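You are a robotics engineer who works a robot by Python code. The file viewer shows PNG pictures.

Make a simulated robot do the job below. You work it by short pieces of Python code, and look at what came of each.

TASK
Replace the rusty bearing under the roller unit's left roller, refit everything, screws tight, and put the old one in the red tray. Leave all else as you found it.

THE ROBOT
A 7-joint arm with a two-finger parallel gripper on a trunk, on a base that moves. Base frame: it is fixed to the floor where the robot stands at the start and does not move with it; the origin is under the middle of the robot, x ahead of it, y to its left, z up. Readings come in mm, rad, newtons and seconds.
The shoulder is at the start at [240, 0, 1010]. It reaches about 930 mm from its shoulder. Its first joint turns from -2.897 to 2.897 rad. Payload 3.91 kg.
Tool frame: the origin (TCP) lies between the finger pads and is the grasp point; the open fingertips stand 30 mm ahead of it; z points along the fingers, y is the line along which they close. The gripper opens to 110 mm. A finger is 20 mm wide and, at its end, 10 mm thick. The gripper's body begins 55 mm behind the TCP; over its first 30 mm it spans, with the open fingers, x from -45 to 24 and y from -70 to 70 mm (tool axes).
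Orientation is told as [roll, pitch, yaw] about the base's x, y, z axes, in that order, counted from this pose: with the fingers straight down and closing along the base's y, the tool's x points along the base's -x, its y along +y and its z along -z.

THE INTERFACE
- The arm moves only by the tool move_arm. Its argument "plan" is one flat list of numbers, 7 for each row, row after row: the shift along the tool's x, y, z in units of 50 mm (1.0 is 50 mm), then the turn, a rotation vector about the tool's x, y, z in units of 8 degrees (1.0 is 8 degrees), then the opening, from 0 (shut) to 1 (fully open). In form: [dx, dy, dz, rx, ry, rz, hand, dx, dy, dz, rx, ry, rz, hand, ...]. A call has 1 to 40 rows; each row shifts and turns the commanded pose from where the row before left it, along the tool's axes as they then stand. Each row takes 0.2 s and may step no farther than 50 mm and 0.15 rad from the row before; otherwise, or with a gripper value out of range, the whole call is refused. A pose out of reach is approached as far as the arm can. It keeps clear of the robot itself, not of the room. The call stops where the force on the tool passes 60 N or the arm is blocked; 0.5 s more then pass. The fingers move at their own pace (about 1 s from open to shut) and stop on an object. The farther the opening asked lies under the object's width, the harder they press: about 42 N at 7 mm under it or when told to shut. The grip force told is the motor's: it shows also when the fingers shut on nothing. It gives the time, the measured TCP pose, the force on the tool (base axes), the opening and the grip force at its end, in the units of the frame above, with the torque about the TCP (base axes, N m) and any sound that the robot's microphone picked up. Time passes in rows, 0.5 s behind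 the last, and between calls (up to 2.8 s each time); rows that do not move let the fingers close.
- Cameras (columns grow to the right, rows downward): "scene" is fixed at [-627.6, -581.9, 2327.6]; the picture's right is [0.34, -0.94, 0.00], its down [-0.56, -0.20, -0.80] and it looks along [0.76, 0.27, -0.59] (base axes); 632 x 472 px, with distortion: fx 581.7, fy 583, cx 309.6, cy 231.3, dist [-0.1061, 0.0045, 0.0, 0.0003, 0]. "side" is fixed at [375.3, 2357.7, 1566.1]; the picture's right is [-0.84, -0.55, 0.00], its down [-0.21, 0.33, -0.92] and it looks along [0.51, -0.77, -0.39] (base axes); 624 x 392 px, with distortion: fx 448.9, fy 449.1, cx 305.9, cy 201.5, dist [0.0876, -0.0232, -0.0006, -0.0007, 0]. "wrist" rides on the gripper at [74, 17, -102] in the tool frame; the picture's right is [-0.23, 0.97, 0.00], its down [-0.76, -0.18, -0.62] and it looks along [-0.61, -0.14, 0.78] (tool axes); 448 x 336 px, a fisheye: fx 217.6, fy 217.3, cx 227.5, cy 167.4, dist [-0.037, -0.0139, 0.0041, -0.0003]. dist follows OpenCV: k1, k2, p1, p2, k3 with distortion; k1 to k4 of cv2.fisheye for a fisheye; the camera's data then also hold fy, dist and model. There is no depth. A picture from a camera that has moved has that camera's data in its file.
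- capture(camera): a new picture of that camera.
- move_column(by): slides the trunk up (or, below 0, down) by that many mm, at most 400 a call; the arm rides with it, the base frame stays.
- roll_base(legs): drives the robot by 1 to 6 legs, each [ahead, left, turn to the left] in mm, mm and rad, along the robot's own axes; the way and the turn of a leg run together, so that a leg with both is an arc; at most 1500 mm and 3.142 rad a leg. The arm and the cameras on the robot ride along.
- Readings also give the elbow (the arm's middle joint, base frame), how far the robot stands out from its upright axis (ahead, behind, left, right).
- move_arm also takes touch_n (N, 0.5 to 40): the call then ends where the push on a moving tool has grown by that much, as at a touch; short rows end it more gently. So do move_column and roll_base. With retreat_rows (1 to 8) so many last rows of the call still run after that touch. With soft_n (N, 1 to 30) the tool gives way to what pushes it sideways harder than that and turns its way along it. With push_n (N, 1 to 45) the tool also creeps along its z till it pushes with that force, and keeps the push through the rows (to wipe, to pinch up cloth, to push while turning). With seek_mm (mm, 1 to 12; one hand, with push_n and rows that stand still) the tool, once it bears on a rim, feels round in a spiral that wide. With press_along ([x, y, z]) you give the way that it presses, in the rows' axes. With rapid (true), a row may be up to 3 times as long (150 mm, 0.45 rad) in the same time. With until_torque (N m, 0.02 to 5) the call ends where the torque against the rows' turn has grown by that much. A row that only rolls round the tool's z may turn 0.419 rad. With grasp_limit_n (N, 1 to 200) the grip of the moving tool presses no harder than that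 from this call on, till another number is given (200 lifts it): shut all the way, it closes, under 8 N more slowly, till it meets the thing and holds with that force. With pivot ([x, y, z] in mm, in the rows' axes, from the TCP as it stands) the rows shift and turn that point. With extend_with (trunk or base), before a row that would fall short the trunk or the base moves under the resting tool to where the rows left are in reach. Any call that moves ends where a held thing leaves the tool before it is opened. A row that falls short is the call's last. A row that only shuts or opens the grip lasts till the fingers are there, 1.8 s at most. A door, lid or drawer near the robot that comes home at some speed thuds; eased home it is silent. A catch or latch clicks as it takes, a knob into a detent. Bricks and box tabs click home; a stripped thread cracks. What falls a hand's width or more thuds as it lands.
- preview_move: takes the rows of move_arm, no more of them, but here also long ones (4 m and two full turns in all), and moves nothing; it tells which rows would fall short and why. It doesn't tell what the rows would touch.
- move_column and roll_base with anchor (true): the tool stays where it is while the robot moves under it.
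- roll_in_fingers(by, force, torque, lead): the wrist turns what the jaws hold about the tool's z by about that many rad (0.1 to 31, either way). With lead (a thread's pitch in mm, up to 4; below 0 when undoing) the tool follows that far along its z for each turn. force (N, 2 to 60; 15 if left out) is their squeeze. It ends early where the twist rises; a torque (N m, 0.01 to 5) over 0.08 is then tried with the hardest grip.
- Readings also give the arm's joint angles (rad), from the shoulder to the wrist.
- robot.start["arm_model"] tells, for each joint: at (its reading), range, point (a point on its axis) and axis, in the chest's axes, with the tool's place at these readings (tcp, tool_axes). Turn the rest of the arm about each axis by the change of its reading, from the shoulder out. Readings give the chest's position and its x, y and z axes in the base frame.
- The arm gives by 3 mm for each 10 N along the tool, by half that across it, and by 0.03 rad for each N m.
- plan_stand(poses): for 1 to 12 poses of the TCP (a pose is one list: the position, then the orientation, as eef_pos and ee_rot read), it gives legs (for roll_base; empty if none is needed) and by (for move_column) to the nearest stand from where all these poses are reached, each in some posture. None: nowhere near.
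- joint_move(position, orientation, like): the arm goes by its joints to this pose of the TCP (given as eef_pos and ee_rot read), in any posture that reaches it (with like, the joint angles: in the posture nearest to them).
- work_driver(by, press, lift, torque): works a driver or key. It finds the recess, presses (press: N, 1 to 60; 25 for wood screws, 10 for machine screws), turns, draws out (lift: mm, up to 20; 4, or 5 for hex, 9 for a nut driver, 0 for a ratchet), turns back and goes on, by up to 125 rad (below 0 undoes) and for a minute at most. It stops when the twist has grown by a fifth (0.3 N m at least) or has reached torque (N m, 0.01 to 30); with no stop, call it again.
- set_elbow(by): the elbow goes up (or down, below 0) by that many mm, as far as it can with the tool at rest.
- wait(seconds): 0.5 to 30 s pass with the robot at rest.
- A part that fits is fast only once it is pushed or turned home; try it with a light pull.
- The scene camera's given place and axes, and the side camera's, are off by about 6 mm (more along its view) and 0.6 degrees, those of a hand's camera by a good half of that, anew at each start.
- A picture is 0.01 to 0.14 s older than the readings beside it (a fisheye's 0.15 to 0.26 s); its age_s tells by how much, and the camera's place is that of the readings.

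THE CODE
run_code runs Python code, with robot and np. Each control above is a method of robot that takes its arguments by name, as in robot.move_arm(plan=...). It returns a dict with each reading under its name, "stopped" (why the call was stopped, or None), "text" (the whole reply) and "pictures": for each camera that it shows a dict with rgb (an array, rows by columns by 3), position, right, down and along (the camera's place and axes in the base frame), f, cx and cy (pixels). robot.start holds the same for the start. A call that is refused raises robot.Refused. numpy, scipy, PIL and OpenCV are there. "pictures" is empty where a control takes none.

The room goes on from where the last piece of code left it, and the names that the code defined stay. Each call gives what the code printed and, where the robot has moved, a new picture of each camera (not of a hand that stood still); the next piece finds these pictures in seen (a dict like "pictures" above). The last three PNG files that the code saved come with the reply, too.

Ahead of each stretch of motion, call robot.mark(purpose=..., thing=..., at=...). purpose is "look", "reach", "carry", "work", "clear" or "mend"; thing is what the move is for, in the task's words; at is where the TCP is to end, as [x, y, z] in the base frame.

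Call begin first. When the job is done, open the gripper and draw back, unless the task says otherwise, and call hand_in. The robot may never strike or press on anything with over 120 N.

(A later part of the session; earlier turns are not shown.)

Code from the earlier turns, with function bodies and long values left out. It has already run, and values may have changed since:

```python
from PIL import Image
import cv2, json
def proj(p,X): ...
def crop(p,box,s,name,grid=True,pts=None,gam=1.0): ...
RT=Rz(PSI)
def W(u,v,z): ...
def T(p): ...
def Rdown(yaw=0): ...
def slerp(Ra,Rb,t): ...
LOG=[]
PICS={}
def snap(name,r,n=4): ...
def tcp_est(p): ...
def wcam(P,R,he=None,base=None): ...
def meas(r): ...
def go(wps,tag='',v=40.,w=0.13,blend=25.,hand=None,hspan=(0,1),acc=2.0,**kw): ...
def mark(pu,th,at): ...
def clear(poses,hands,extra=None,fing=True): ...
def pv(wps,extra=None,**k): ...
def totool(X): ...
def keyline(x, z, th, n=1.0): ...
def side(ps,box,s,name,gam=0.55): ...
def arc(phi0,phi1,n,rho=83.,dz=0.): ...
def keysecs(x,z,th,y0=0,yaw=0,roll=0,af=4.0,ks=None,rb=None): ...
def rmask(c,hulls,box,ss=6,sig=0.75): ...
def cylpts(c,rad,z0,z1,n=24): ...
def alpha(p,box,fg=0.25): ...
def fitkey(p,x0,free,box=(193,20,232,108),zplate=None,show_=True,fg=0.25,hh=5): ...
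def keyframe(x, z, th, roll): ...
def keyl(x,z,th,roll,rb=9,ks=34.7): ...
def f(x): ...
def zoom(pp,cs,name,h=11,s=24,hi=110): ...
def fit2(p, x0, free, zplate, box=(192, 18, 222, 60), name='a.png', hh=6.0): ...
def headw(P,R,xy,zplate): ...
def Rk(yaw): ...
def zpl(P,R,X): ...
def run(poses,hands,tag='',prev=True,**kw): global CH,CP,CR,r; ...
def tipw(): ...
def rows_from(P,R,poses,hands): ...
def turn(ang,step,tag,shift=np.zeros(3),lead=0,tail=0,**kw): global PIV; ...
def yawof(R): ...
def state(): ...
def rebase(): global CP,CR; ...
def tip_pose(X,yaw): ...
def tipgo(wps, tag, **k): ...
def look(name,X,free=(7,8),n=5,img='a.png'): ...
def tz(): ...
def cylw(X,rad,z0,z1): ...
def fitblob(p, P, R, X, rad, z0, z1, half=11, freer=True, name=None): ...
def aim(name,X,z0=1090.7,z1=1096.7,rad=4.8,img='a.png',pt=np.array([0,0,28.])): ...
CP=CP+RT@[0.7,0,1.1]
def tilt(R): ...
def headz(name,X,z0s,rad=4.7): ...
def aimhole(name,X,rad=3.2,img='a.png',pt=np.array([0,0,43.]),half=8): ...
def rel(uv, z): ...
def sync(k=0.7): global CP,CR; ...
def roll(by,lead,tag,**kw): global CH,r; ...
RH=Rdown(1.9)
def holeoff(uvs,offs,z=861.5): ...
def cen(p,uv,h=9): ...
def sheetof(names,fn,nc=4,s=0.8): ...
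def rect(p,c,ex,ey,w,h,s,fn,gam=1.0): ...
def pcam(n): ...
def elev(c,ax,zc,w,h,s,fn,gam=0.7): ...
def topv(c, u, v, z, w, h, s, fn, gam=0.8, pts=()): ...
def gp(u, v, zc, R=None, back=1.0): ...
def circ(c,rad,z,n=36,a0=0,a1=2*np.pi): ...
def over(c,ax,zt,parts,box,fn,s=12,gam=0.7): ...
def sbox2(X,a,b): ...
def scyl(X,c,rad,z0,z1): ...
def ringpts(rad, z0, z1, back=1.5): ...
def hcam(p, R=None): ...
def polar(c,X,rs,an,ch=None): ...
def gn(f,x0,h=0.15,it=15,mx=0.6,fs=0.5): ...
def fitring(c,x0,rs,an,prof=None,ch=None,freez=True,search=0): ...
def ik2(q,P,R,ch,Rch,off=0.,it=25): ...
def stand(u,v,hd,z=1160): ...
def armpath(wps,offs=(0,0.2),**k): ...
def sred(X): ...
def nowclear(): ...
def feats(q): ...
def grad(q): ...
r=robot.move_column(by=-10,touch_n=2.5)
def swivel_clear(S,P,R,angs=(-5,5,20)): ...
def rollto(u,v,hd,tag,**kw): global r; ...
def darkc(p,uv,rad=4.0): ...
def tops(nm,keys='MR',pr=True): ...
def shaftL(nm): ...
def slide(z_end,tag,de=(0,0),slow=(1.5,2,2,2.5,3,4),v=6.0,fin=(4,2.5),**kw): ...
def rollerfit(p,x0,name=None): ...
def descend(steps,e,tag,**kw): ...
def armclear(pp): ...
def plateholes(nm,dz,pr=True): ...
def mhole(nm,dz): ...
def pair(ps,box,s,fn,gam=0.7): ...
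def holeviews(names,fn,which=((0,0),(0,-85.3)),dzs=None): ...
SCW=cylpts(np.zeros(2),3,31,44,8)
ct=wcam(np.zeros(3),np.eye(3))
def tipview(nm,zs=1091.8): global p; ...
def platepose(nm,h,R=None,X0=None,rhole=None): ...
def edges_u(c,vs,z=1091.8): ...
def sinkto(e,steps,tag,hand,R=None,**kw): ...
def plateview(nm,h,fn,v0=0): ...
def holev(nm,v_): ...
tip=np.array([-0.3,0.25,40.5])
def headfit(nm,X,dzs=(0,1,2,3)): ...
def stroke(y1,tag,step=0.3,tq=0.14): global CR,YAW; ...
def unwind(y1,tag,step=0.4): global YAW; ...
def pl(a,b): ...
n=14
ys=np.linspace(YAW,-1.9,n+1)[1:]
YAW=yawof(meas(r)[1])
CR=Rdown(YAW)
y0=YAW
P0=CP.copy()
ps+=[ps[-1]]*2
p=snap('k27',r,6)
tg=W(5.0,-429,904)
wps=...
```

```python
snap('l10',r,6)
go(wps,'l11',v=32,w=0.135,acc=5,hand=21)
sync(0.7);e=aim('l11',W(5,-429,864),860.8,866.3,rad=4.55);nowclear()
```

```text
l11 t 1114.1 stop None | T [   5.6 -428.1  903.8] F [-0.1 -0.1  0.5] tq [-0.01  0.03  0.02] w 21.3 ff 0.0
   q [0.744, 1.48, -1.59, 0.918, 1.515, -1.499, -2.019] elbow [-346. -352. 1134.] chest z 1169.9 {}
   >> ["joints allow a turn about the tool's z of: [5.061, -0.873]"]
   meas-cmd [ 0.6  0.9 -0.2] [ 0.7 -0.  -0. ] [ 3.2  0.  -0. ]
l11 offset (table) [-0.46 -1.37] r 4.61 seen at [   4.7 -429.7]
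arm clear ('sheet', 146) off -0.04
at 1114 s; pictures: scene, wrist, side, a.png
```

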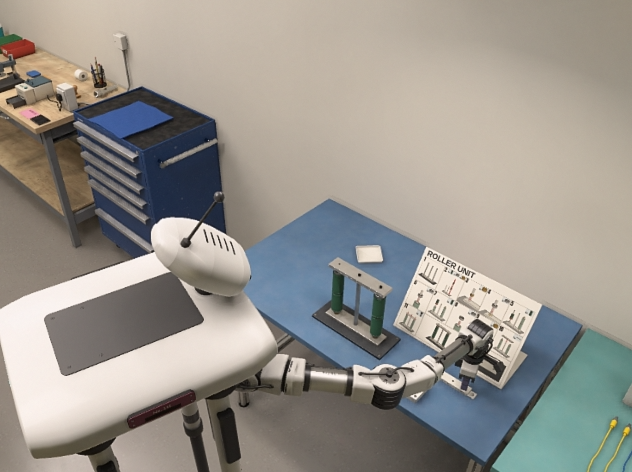

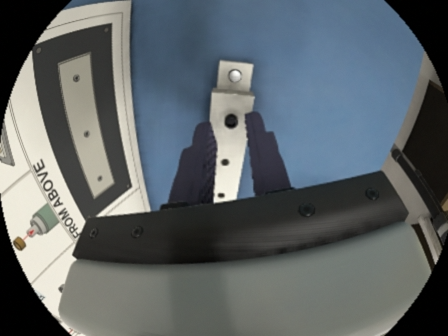

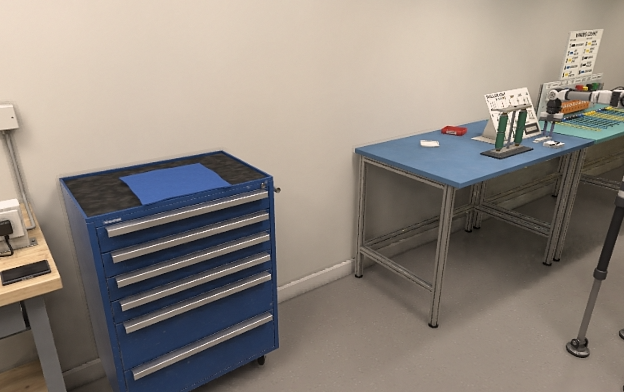

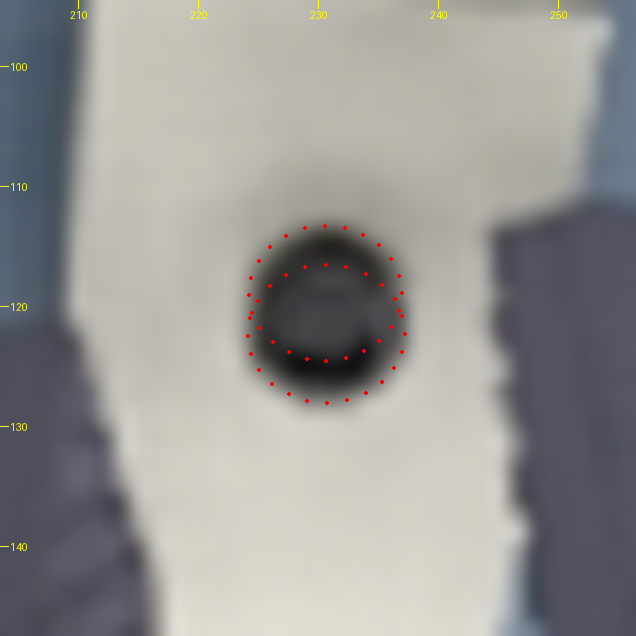

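```python
sinkto(e*0.6,[1.5,2.5,2.5,2]+[1.0]*4,'l12',17,R=RH,touch_n=2.5)
sync(0.7);e=aim('l12',W(5,-429,864),860.8,866.3,rad=4.55)
```

```text
l12 t 1116.0 stop None | T [   5.2 -430.5  893.1] F [ 0.4 -0.   0.4] tq [-0.01 -0.03  0.  ] w 17.6 ff 0.1
   q [0.74, 1.463, -1.593, 0.906, 1.503, -1.487, -2.028] elbow [-348. -350. 1129.] chest z 1169.9 {}
   >> ["joints allow a turn about the tool's z of: [5.061, -0.873]"]
   meas-cmd [-0.  -1.   1.7] [-0.1 -0.6  1.2] [ 3.2  0.  -0. ]
l12 offset (table) [-0.06  0.87] r 4.7 seen at [   4.9 -429.3]
at 1116 s; pictures: scene, wrist, side, a.png
```

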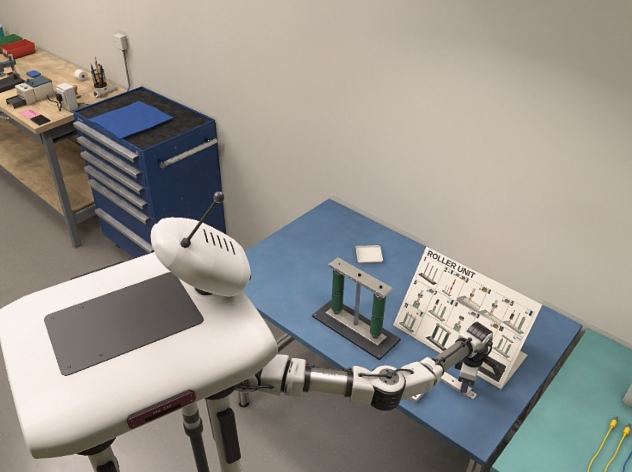

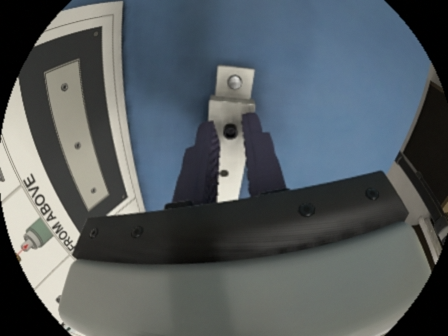

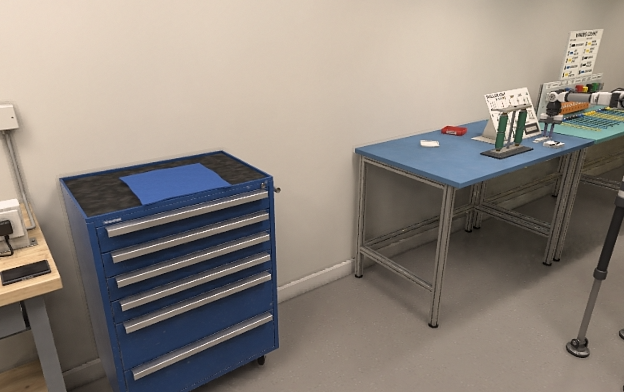

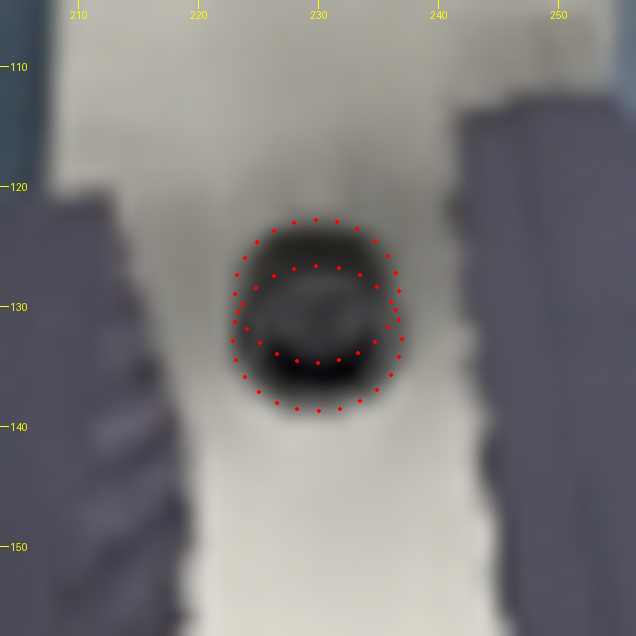

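```python
P1=CP+e*0.5+[0,0,-0.3]
run([(P1,CR)]*3,[13,9,0],'l13',grasp_limit_n=200)
p=snap('l13',r,6);crop(p,(205,103,255,150),18,'a.png',gam=0.6)
tg=W(-13.3,77.0,1145)
wps=[(CP+[0,0,70],RH),(W(-10,-320,1100),RH),(W(-13,-160,1185),RH),(W(-13.3,30,1180),RH),(tg+[0,0,22],RH),(tg,RH)]
print(pv(wps,SCW,v=24,acc=6))
```

```text
l13 t 1117.8 stop None | T [   5.5 -430.2  892.9] F [-0.  -0.2  0.1] tq [-0.01 -0.03  0.  ] w 8.1 ff 39.0
   q [0.735, 1.464, -1.595, 0.902, 1.499, -1.491, -2.026] elbow [-345. -351. 1129.] chest z 1169.9 {}
   meanF [ 0.27 -0.25 -0.24]
   >> ["joints allow a turn about the tool's z of: [5.061, -0.873]"]
   meas-cmd [ 0.4 -0.5  0.8] [ 0.3 -0.2  0.4] [-4.2  5.7  0. ]
('every row is in reach', 35, {'table': (0.1, 0), 'holder': (-6.0, 1), 'sheet': (67.5, 0), 'M': (49.7, 27), 'R': (52.2, 23), 'L': (14.0, 34), 'top': (9.0, 34)})
at 1118 s; pictures: scene, wrist, side, a.png
```

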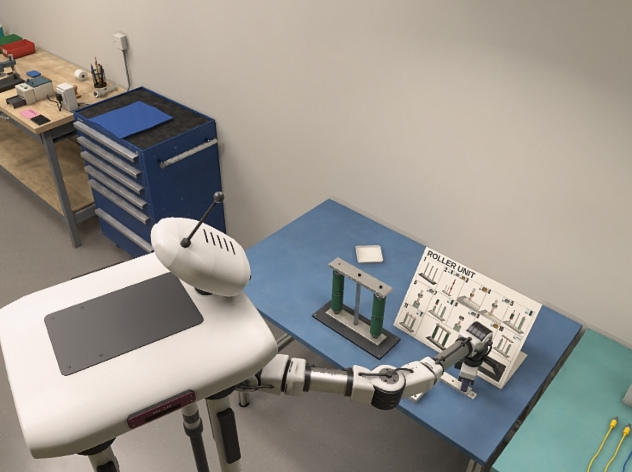

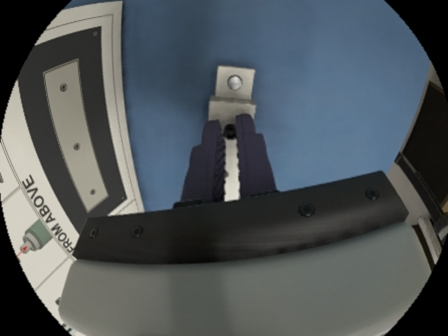

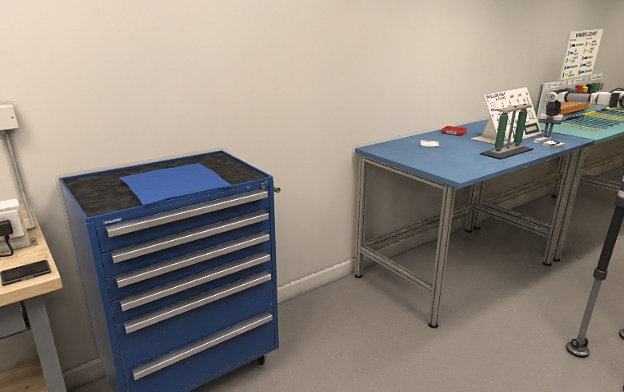

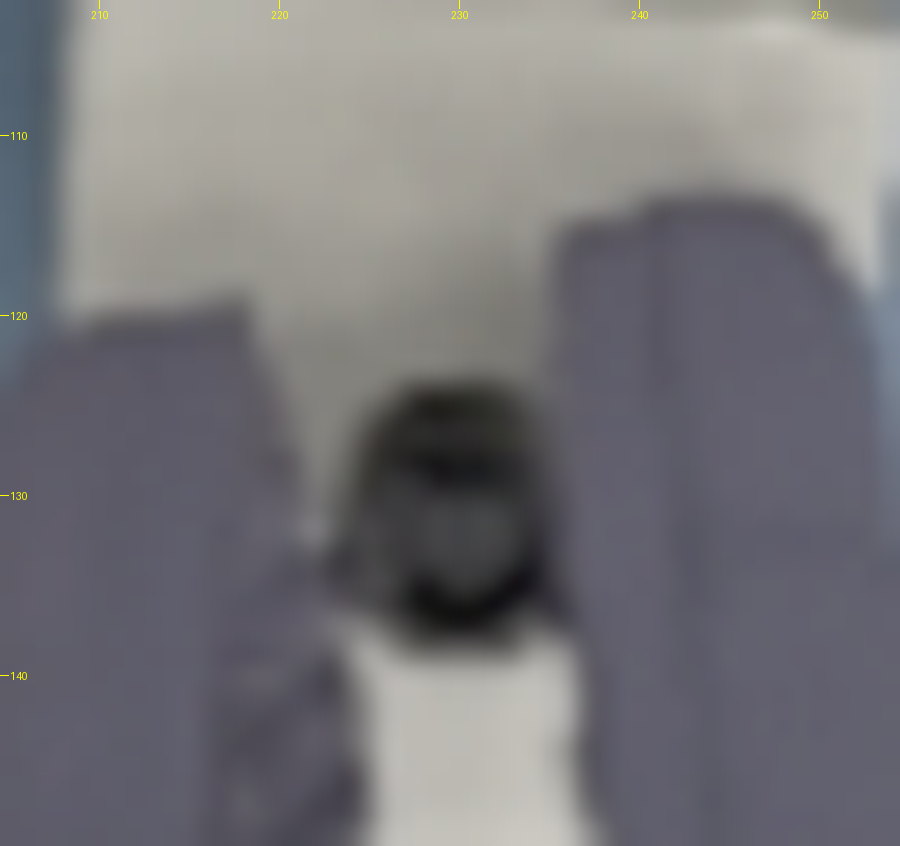

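```python
mark('carry','left screw',W(-13.3,77,1128))
go(wps,'l14',v=24,acc=6)
sync(0.7);CR=RH
p=snap('l14',r,8);crop(p,(210,95,250,145),20,'a.png',gam=0.6)
print(proj(wcam(tcp_est(p),p['Rt']),W(-13.3,77,1091.8)),tip);nowclear()
```

```text
l14 t 1125.3 stop None | T [ -15.9   79.1 1145.4] F [0.6 0.4 0.5] tq [-0.02 -0.01  0.01] w 7.2 ff 35.8
   q [0.202, 1.864, -1.429, 1.426, 1.848, -1.751, -0.927] elbow [-241. -194. 1279.] chest z 1169.2 {}
   >> ["joints allow a turn about the tool's z of: [4.014, -2.094]"]
   meas-cmd [-2.6  2.1  0.4] [-1.9  2.4  0.6] [-1.9  5.7 -0. ]
[[225.54 111.88]] [-0.3   0.25 40.5 ]
arm clear ('top', 197) off -0.04
at 1125 s; pictures: scene, wrist, side, a.png
```

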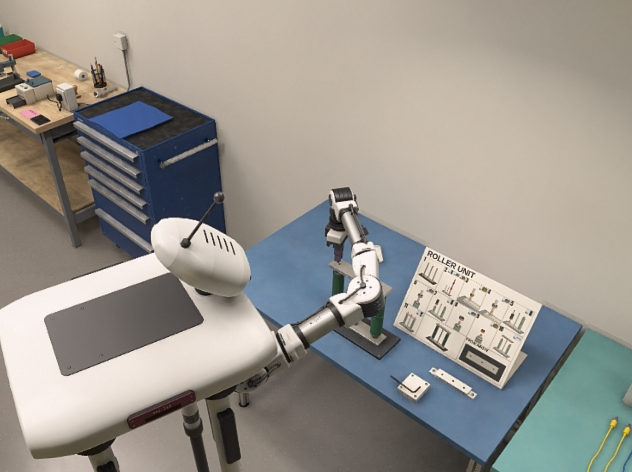

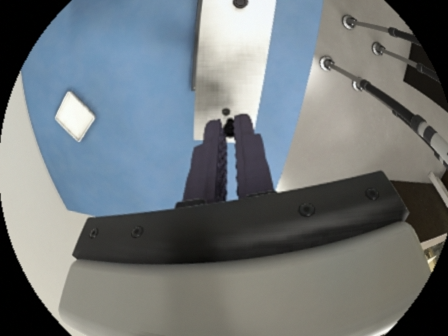

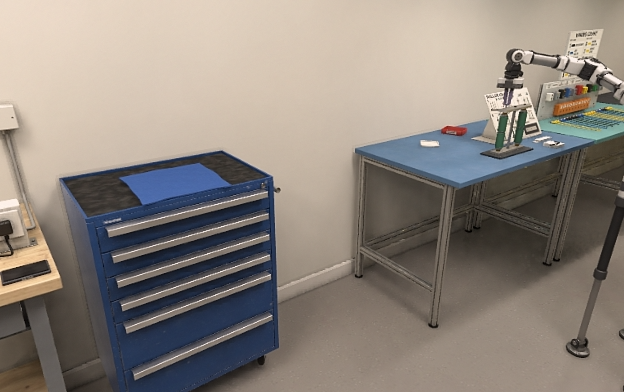

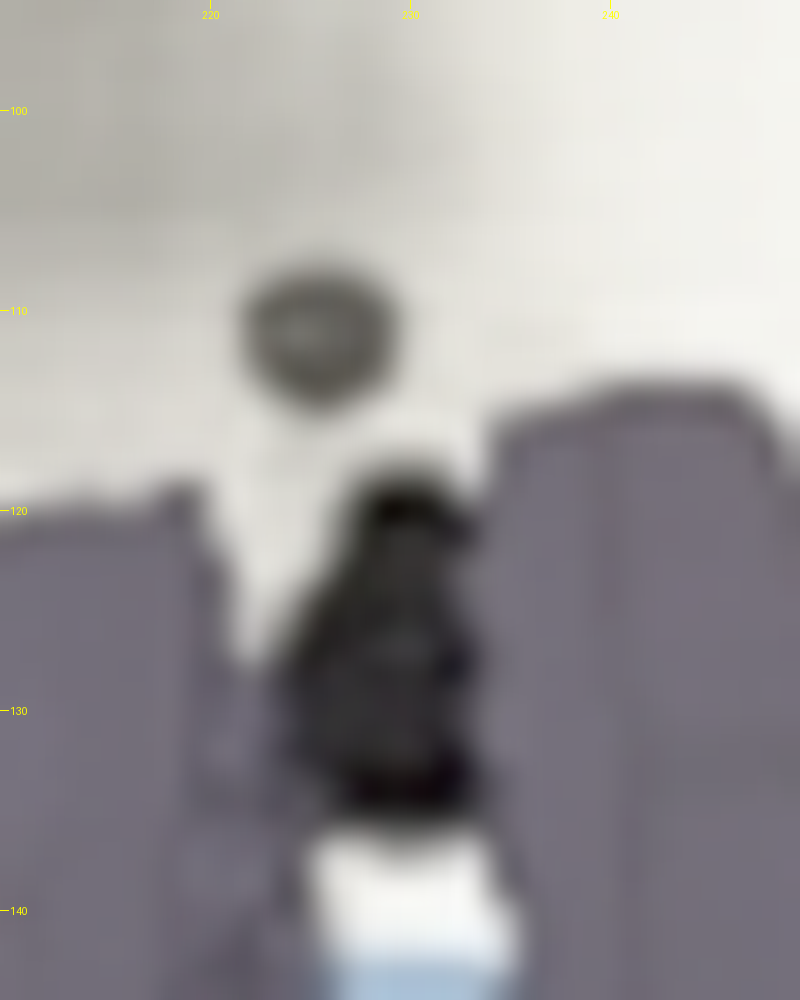

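```python
ims=[]
for nm in ['l13','l14','j3','j4','j5','k12','k13','k14']:
    g=PICS[nm]['rgb'][105:145,218:242].astype(float)/255
    im=cv2.resize((g**0.5*255).astype(np.uint8),None,fx=8,fy=8,interpolation=cv2.INTER_CUBIC)
    cv2.putText(im,nm+' %.1f'%PICS[nm]['width'],(2,14),0,0.5,(255,255,0),1)
    for y in range(110,145,5): cv2.line(im,(0,int((y-105+.5)*8)),(10,int((y-105+.5)*8)),(255,0,0),1)
    ims.append(im)
Image.fromarray(np.vstack([np.hstack(ims[:4]),np.hstack(ims[4:])])).resize((1152,960),Image.BICUBIC).save('a.png')
for z in (38,40,41.5,43): print(z,proj(ct,cylpts([0,0],2.9,z,z))[:,1].min().round(1),proj(ct,[0,0,z]).round(1))
for z in (24,25,26,27,28): print(z,proj(ct,cylpts([0,0],4.55,z,z))[:,1].max().round(1))
uvh=darkc(p,[225.5,111.3]);print(uvh)
```

```text
38 120.1 [[229.9 123.7]]
40 118.8 [[229.8 122.4]]
41.5 117.9 [[229.8 121.5]]
43 117.0 [[229.8 120.6]]
24 139.3
25 138.5
26 137.7
27 137.0
28 136.2
[225.71 111.62]
at 1125 s; pictures: a.png
```

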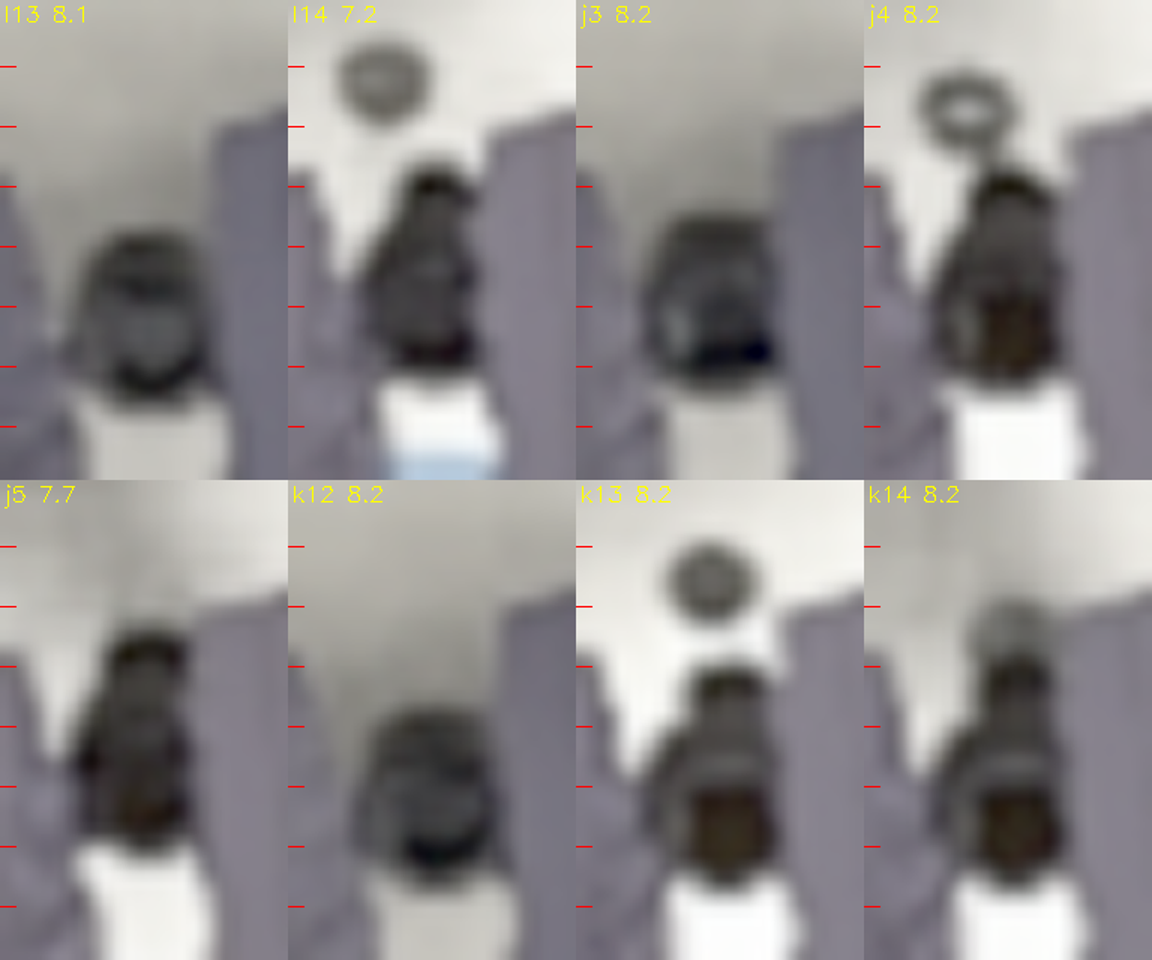

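```python
tip=np.array([-0.2,0.0,42.5])
e=holeoff([uvh],[0],1091.8);print((e@RT).round(2),T(CP))
dz=CP[2]-(1091.8+42.5+4.5)
P0=CP.copy();ss=[0.2,0.55,0.85,1.0]
run([(P0+e*0.85*s+[0,0,-dz*s],RH) for s in ss],[0]*4,'l15')
sync(0.7);CR=RH;tipview('l15')
```

```text
hole in tool [[ 3.2  -2.38 53.53]]
[ 3.35 -2.45  0.  ] [ -14.89   78.57 1145.34]
l15 t 1126.4 stop None | T [ -11.5   77.1 1138.6] F [-0.6 -0.2 -0.5] tq [ 0.01 -0.02  0.03] w 7.2 ff 36.1
   q [0.206, 1.852, -1.435, 1.426, 1.838, -1.745, -0.935] elbow [-243. -193. 1272.] chest z 1169.2 {}
   >> ["joints allow a turn about the tool's z of: [4.014, -2.094]"]
   meas-cmd [ 0.6  0.6 -0.2] [-0.4 -0.2 -0.4] [-1.9  5.7 -0. ]
plate at tool z 46.8 gap 4.3
[[229.81 118.59]]
at 1126 s; pictures: scene, wrist, side, a.png
```

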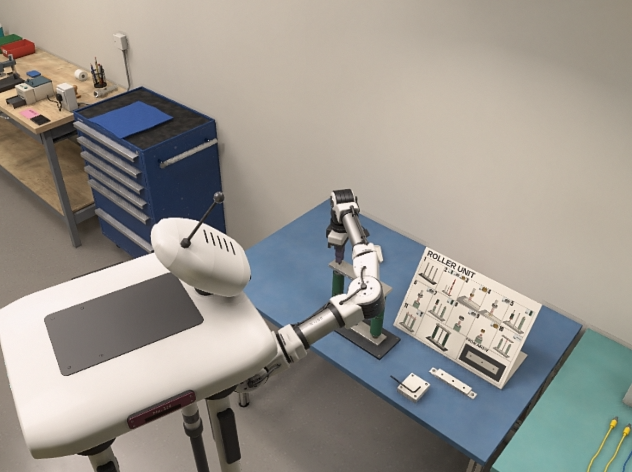

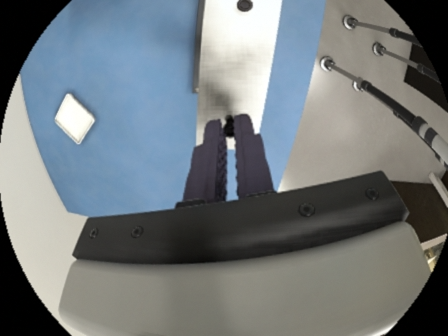

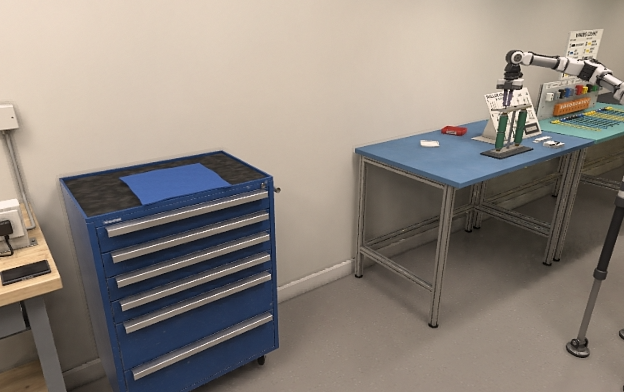

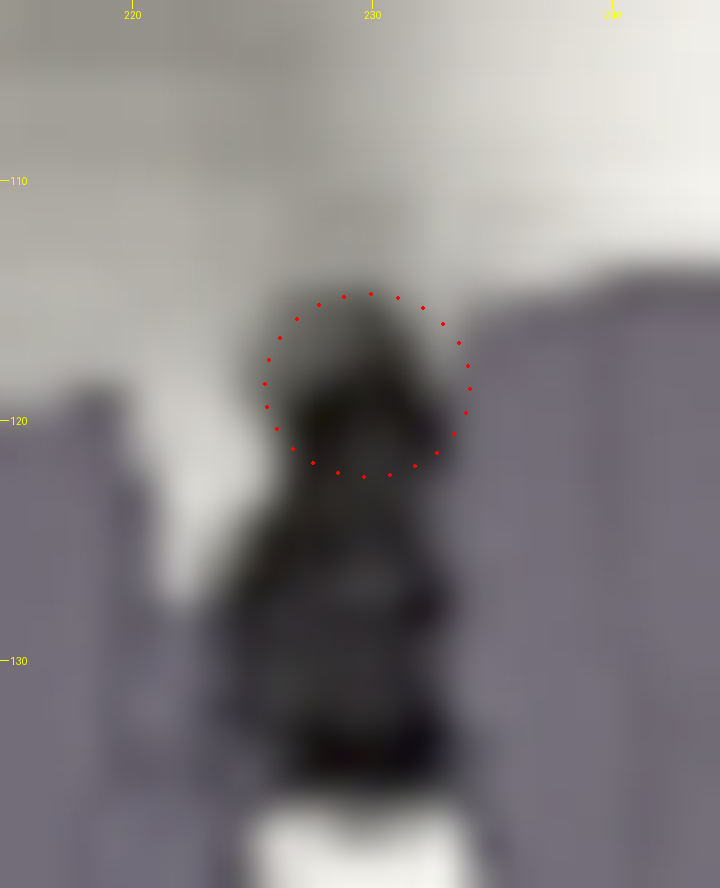

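```python
e=holeoff([np.array([228.7,118.3])],[0],1091.8);print((e@RT).round(2))
P0=CP.copy();s=np.cumsum([1.0,1.2]+[1.3]*7)
run([(P0+e*0.75*min(1,x/2.2)+[0,0,-x],RH) for x in s],[0]*len(s),'l16',touch_n=3)
tipview('l16')
```

```text
hole in tool [[ 0.23 -0.75 46.77]]
[ 0.85 -0.16  0.  ]
l16 t 1128.7 stop stopped in row 9: the force on the tool changed by as much as was asked; the commanded pose now lies on the row's line, as far along as the tool got | T [ -12.2   75.4 1129.8] F [-1.9  1.6 -1.8] tq [ 0.03  0.01 -0.02] w 7.2 ff 35.4
   q [0.209, 1.836, -1.438, 1.438, 1.826, -1.737, -0.93] elbow [-239. -196. 1268.] chest z 1169.2 {}
   >> ["joints allow a turn about the tool's z of: [4.014, -2.094]", "stopped in row 9: the force on the tool changed by as much as was asked; the commanded pose now lies on the row's line, as far along as the tool got"]
   meas-cmd [-0.9 -1.1  0.1] [-1.3  0.3 -0.1] [-0.7  8.2  3. ]
plate at tool z 37.8 gap -4.7
[[229.92 124.04]]
at 1129 s; pictures: scene, wrist, side, a.png
```

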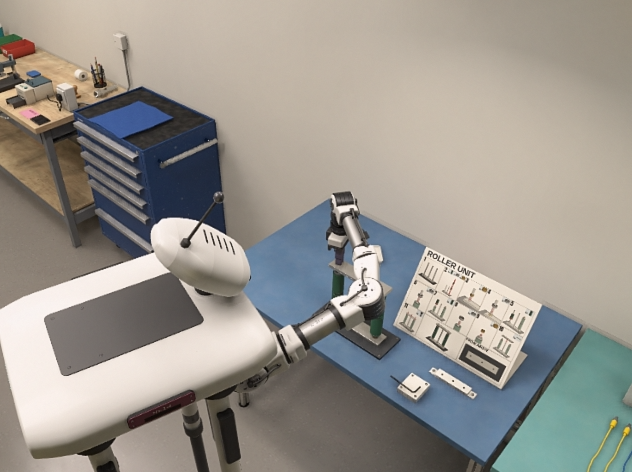

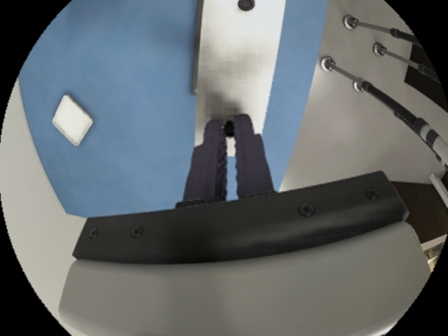

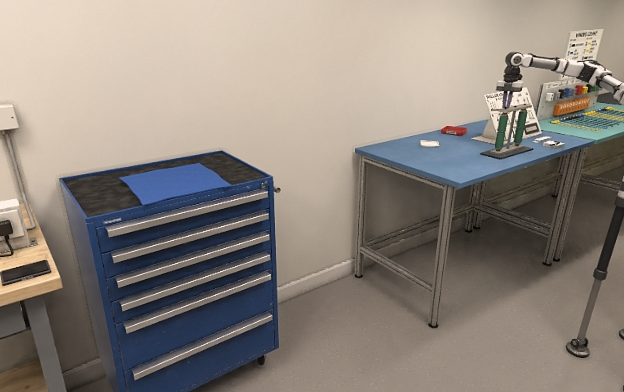

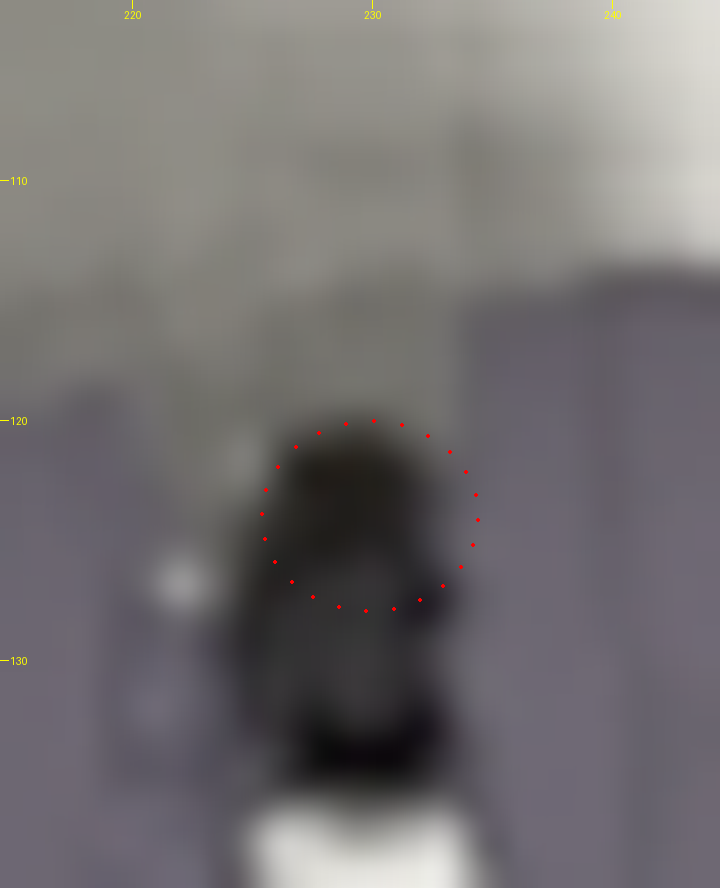

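```python
for t,d in LOG:
    if t in('j5','j6','k14','k15','l15','l16','k22','k23','k24_0','k24_1'): print(t,T(d['eef_pos']).round(1),(np.array(d['force'])@RT).round(1),(np.array(d['wrist_torque'])@RT).round(2),d['width'])
print(T(CP),tilt(CR),yawof(CR))
ims=[]
for nm in ['j6','k15','l16']:
    g=PICS[nm]['rgb'][105:145,218:242].astype(float)/255
    im=cv2.resize((g**0.5*255).astype(np.uint8),None,fx=12,fy=12,interpolation=cv2.INTER_CUBIC)
    for y in range(110,145,5): cv2.line(im,(0,int((y-105+.5)*12)),(10,int((y-105+.5)*12)),(255,0,0),1)
    ims.append(im)
Image.fromarray(np.hstack(ims)).save('a.png')
```

```text
j5 [ -12.3   -8.8 1137.4] [-1.  -0.1 -0.4] [-0.01 -0.04  0.01] 7.7
j6 [ -12.8   -8.4 1128.7] [-1.9  1.6  0.5] [-0.01  0.05  0.  ] 7.4
k14 [ -12.6  -94.4 1137.7] [-0.2 -1.3 -0.4] [-0.01  0.04  0.02] 8.2
k15 [ -13.5  -93.3 1127. ] [-0.2 -0.7 -2.1] [-0.01 -0.08  0.04] 8.2
k22 [ -14.3  -93.2 1124.7] [ 0.2  0.4 -0.1] [ 0.01 -0.01  0.01] 12.8
k23 [ -14.5  -93.5 1124.8] [-2.4 -1.8  0.5] [-0.    0.03  0.01] 8.2
k24_0 [ -12.   -93.1 1123.3] [ 0.2 -0.5  0.6] [0.03 0.09 0.02] 7.9
k24_1 [ -12.   -93.  1123.5] [-0.4 -0.8 -0.3] [ 0.04  0.04 -0.02] 8.3
l15 [ -11.5   77.1 1138.6] [-0.6 -0.2 -0.5] [ 0.01 -0.02  0.03] 7.2
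l16 [ -12.2   75.4 1129.8] [-1.9  1.6 -1.8] [ 0.03  0.01 -0.02] 7.2
[ -11.35   76.5  1129.68] [0. 0.] 1.9
at 1129 s; pictures: a.png
```

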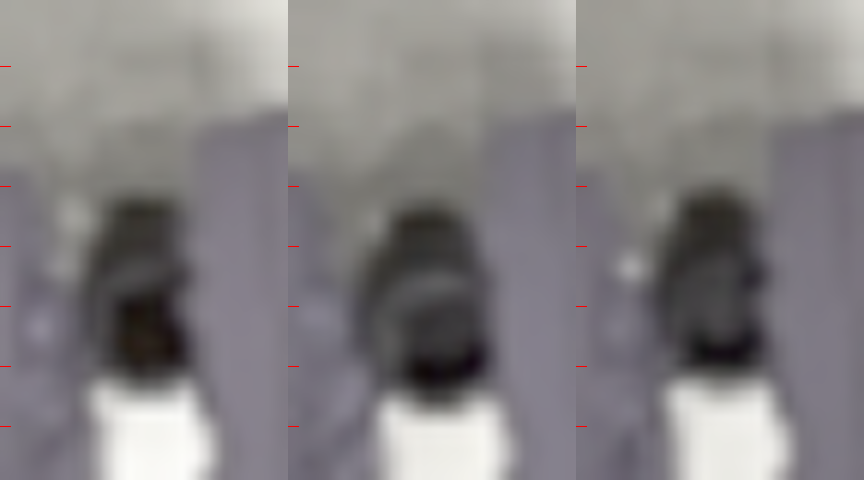

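```python
mark('work','left screw',W(-12.6,76.8,1124.5))
YAW=1.9;P0=CP.copy();P1=W(-12.2,76.7,1129.0)
ys=np.linspace(1.9,-1.75,14)[1:]
run([(P0+(P1-P0)*(i+1)/len(ys),Rdown(y)) for i,y in enumerate(ys)],[0]*len(ys),'l17',until_torque=0.2)
print(yawof(meas(r)[1]));p=snap('l17',r,6);crop(p,(205,103,255,150),18,'a.png',gam=0.6)
```

```text
l17 t 1131.7 stop None | T [ -12.5   75.8 1129.3] F [ 0.1  3.6 -3.2] tq [0.13 0.07 0.01] w 7.2 ff 35.8
   q [0.222, 1.95, -1.566, 1.447, 1.95, -1.62, 2.69] elbow [-253. -194. 1302.] chest z 1169.6 {}
   >> ["joints allow a turn about the tool's z of: [0.349, -5.76]"]
   meas-cmd [-0.3 -0.9  0.3] [-0.7  0.1 -0.3] [3.3 1.4 0. ]
-1.7499999999999998
at 1132 s; pictures: scene, wrist, side, a.png
```

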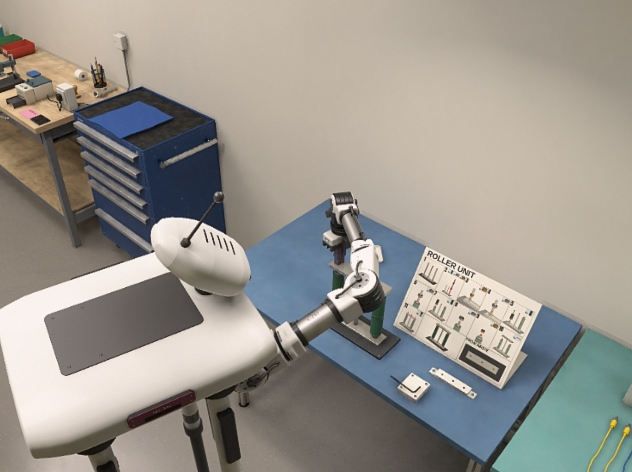

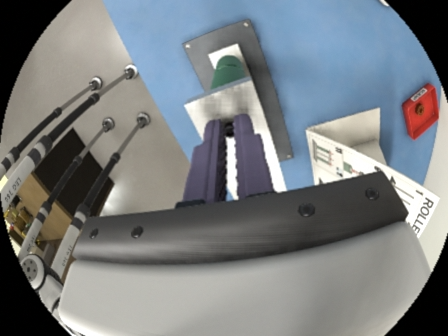

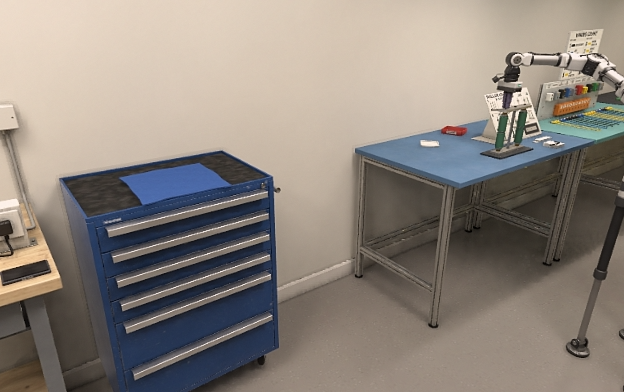

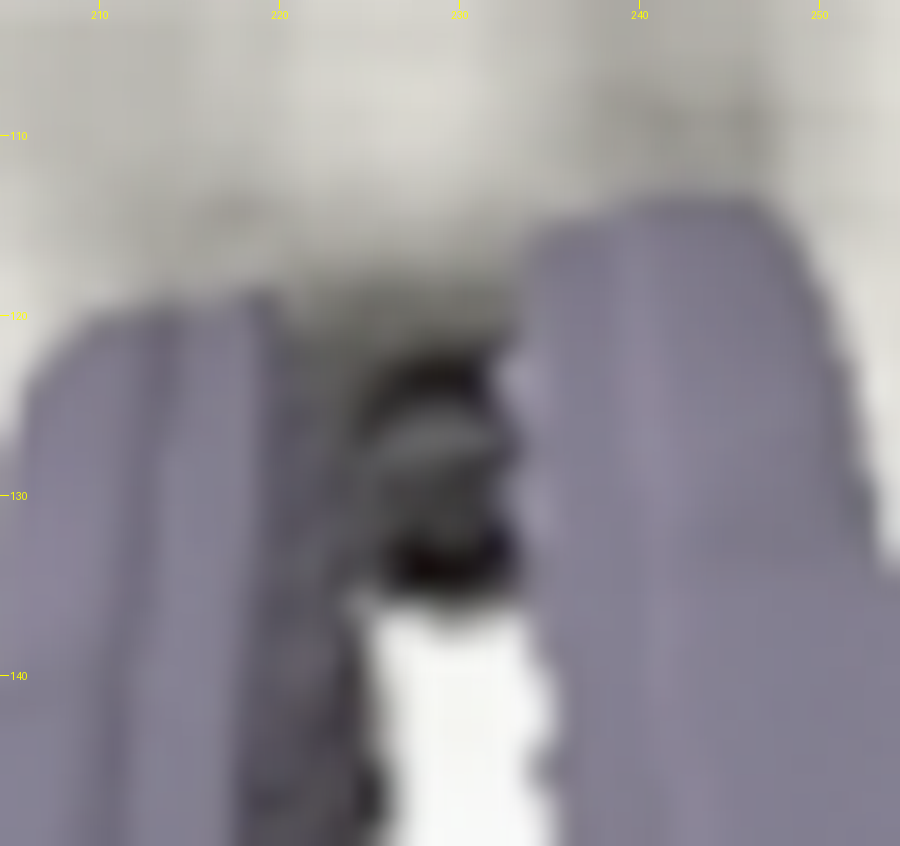

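```python
YAW=-1.75
def unwind2(y1,P1,tag,step=0.4):
    global YAW
    n=int(np.ceil((y1-YAW)/step));ys=np.linspace(YAW,y1,n+1)[1:];P0=CP.copy()
    run([(P0,CR)]+[(P0+(P1-P0)*(i+1)/n,Rdown(y)) for i,y in enumerate(ys)],[17]*(n+1),tag);YAW=y1
unwind2(3.55,W(-12.5,77.2,1125.6),'l18u')
e=aim('l18u',W(-13,77,1099),1095.5,1101,rad=4.55)
```

```text
l18u t 1135.8 stop None | T [ -13.6   76.  1127.7] F [-0.8  0.6 -0.1] tq [-0.02  0.01 -0.01] w 16.6 ff 0.0
   q [0.197, 1.756, -1.356, 1.45, 1.733, -1.806, -2.559] elbow [-234. -198. 1243.] chest z 1170.0 {}
   >> ["joints allow a turn about the tool's z of: [5.585, -0.349]"]
   meas-cmd [-1.1 -1.2  2.1] [-1.7  1.3  1.4] [-0.4  0.9  6.2]
l18u offset (table) [1.53 0.37] r 4.58 seen at [-12.4  77.3]
at 1136 s; pictures: scene, wrist, side, a.png
```

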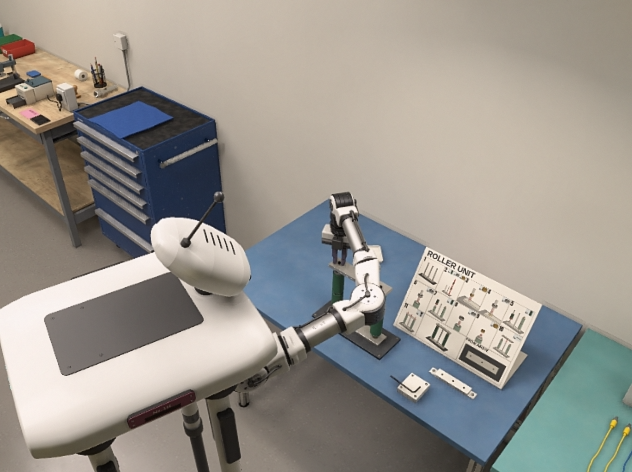

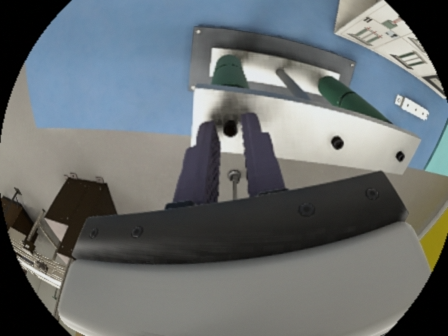

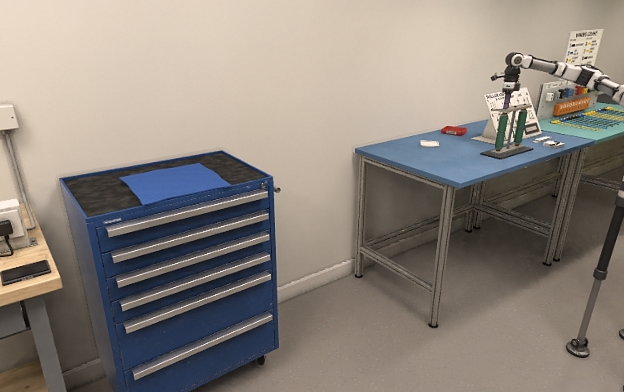

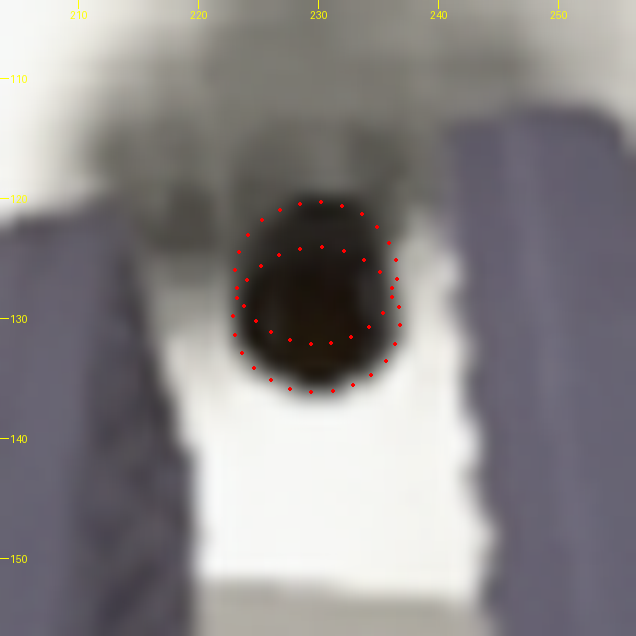

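```python
def stroke2(y1,dz,tag,step=0.3,tq=0.16):
    global YAW,CR
    run([(CP,CR)],[0],tag+'s',grasp_limit_n=200)
    if r['finger_force']<30: run([(CP,CR)],[0],tag+'s2')
    assert r['width']>6
    n=int(np.ceil((YAW-y1)/step));ys=np.linspace(YAW,y1,n+1)[1:];P0=CP.copy()
    run([(P0+[0,0,-dz*(i+1)/n],Rdown(y)) for i,y in enumerate(ys)],[0]*n,tag,until_torque=tq)
    if r['stopped'] is None: YAW=y1
    else:
        ym=yawof(meas(r)[1]);k=int(r['stopped'].split('row ')[1].split(':')[0]);ym+=2*np.pi*np.round((ys[k-1]-ym)/(2*np.pi));YAW=ym;CR=Rdown(YAW)
    print('   yaw',round(YAW,2));return r['stopped'] is not None
tot=3.65
for i in range(2):
    y0=YAW;st=stroke2(-1.75,0.4,'l19_%d'%i);tot+=y0-YAW
    if st: break
    unwind2(3.55,W(-12.5,77.2,T(CP)[2]),'l19u%d'%i)
print(tot);e=aim('l19u',W(-13,77,1098),1093.8,1099.3,rad=4.55)
```

```text
l19_0s t 1136.9 stop None | T [ -13.5   75.7 1127.7] F [ 1.1 -1.7  1.1] tq [ 0.   -0.03  0.04] w 8.2 ff 42.0
   q [0.197, 1.758, -1.356, 1.45, 1.731, -1.806, -2.559] elbow [-234. -198. 1243.] chest z 1170.0 {}
   meanF [ 0.2  -0.4   0.36]
   >> ["joints allow a turn about the tool's z of: [5.585, -0.349]"]
   meas-cmd [-1.  -1.5  2.1] [-1.3  0.9  2.2] [-2.2  0.1  6.2]
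l19_0 t 1140.9 stop None | T [ -12.5   75.9 1126.5] F [ 1.2 -1.7  0.7] tq [-0.04 -0.01  0.01] w 8.2 ff 42.0
   q [0.216, 1.96, -1.583, 1.447, 1.955, -1.613, 2.69] elbow [-250. -194. 1305.] chest z 1169.5 {}
   >> ["joints allow a turn about the tool's z of: [0.349, -5.76]"]
   meas-cmd [-0.  -1.3  1.3] [-1.1  0.9  1.5] [-8.7  2.6 -1. ]
   yaw -1.75
l19u0 t 1145.0 stop None | T [ -12.4   76.  1128.1] F [-0.2  0.1 -0.3] tq [0.02 0.04 0.01] w 17.2 ff 0.1
   q [0.199, 1.765, -1.365, 1.447, 1.742, -1.799, -2.562] elbow [-234. -198. 1246.] chest z 1170.1 {}
   >> ["joints allow a turn about the tool's z of: [5.585, -0.349]"]
   meas-cmd [ 0.1 -1.2  2.9] [-1.1  0.4  2.4] [-4.3  2.5  4.2]
l19_1s t 1145.8 stop None | T [ -13.    76.5 1127.2] F [-0.9  1.8  1.6] tq [0.06 0.02 0.01] w 7.5 ff 41.7
   q [0.199, 1.765, -1.365, 1.445, 1.742, -1.799, -2.562] elbow [-234. -198. 1246.] chest z 1170.0 {}
   meanF [-0.4   0.98  0.3 ]
   >> ["joints allow a turn about the tool's z of: [5.585, -0.349]"]
   meas-cmd [-0.5 -0.7  2. ] [-0.8  0.3  2.5] [-2.5  3.3  4.2]
l19_1 t 1150.0 stop None | T [ -13.    75.6 1128.4] F [ 0.4  0.1 -1.1] tq [-0.    0.01  0.  ] w 7.5 ff 41.9
   q [0.22, 1.974, -1.599, 1.45, 1.972, -1.593, 2.681] elbow [-254. -195. 1311.] chest z 1170.0 {}
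   >> ["joints allow a turn about the tool's z of: [0.349, -5.76]"]
   meas-cmd [-0.5 -1.6  3.6] [-0.9  0.4  2.1] [-2.1 -0.6  4. ]
   yaw -1.75
l19u1 t 1153.9 stop None | T [ -12.    77.3 1126.8] F [-0.3 -0.  -0.5] tq [-0.03 -0.06  0.  ] w 16.6 ff 0.0
   q [0.199, 1.773, -1.377, 1.445, 1.751, -1.789, -2.567] elbow [-232. -196. 1247.] chest z 1169.5 {}
   >> ["joints allow a turn about the tool's z of: [5.585, -0.349]"]
   meas-cmd [0.5 0.1 2. ] [-0.5  0.7  1.2] [-5.4 -0.2  6.2]
14.25
l19u offset (table) [-1.18  0.58] r 4.79 seen at [-13.5  77.8]
at 1154 s; pictures: scene, wrist, side, a.png
```

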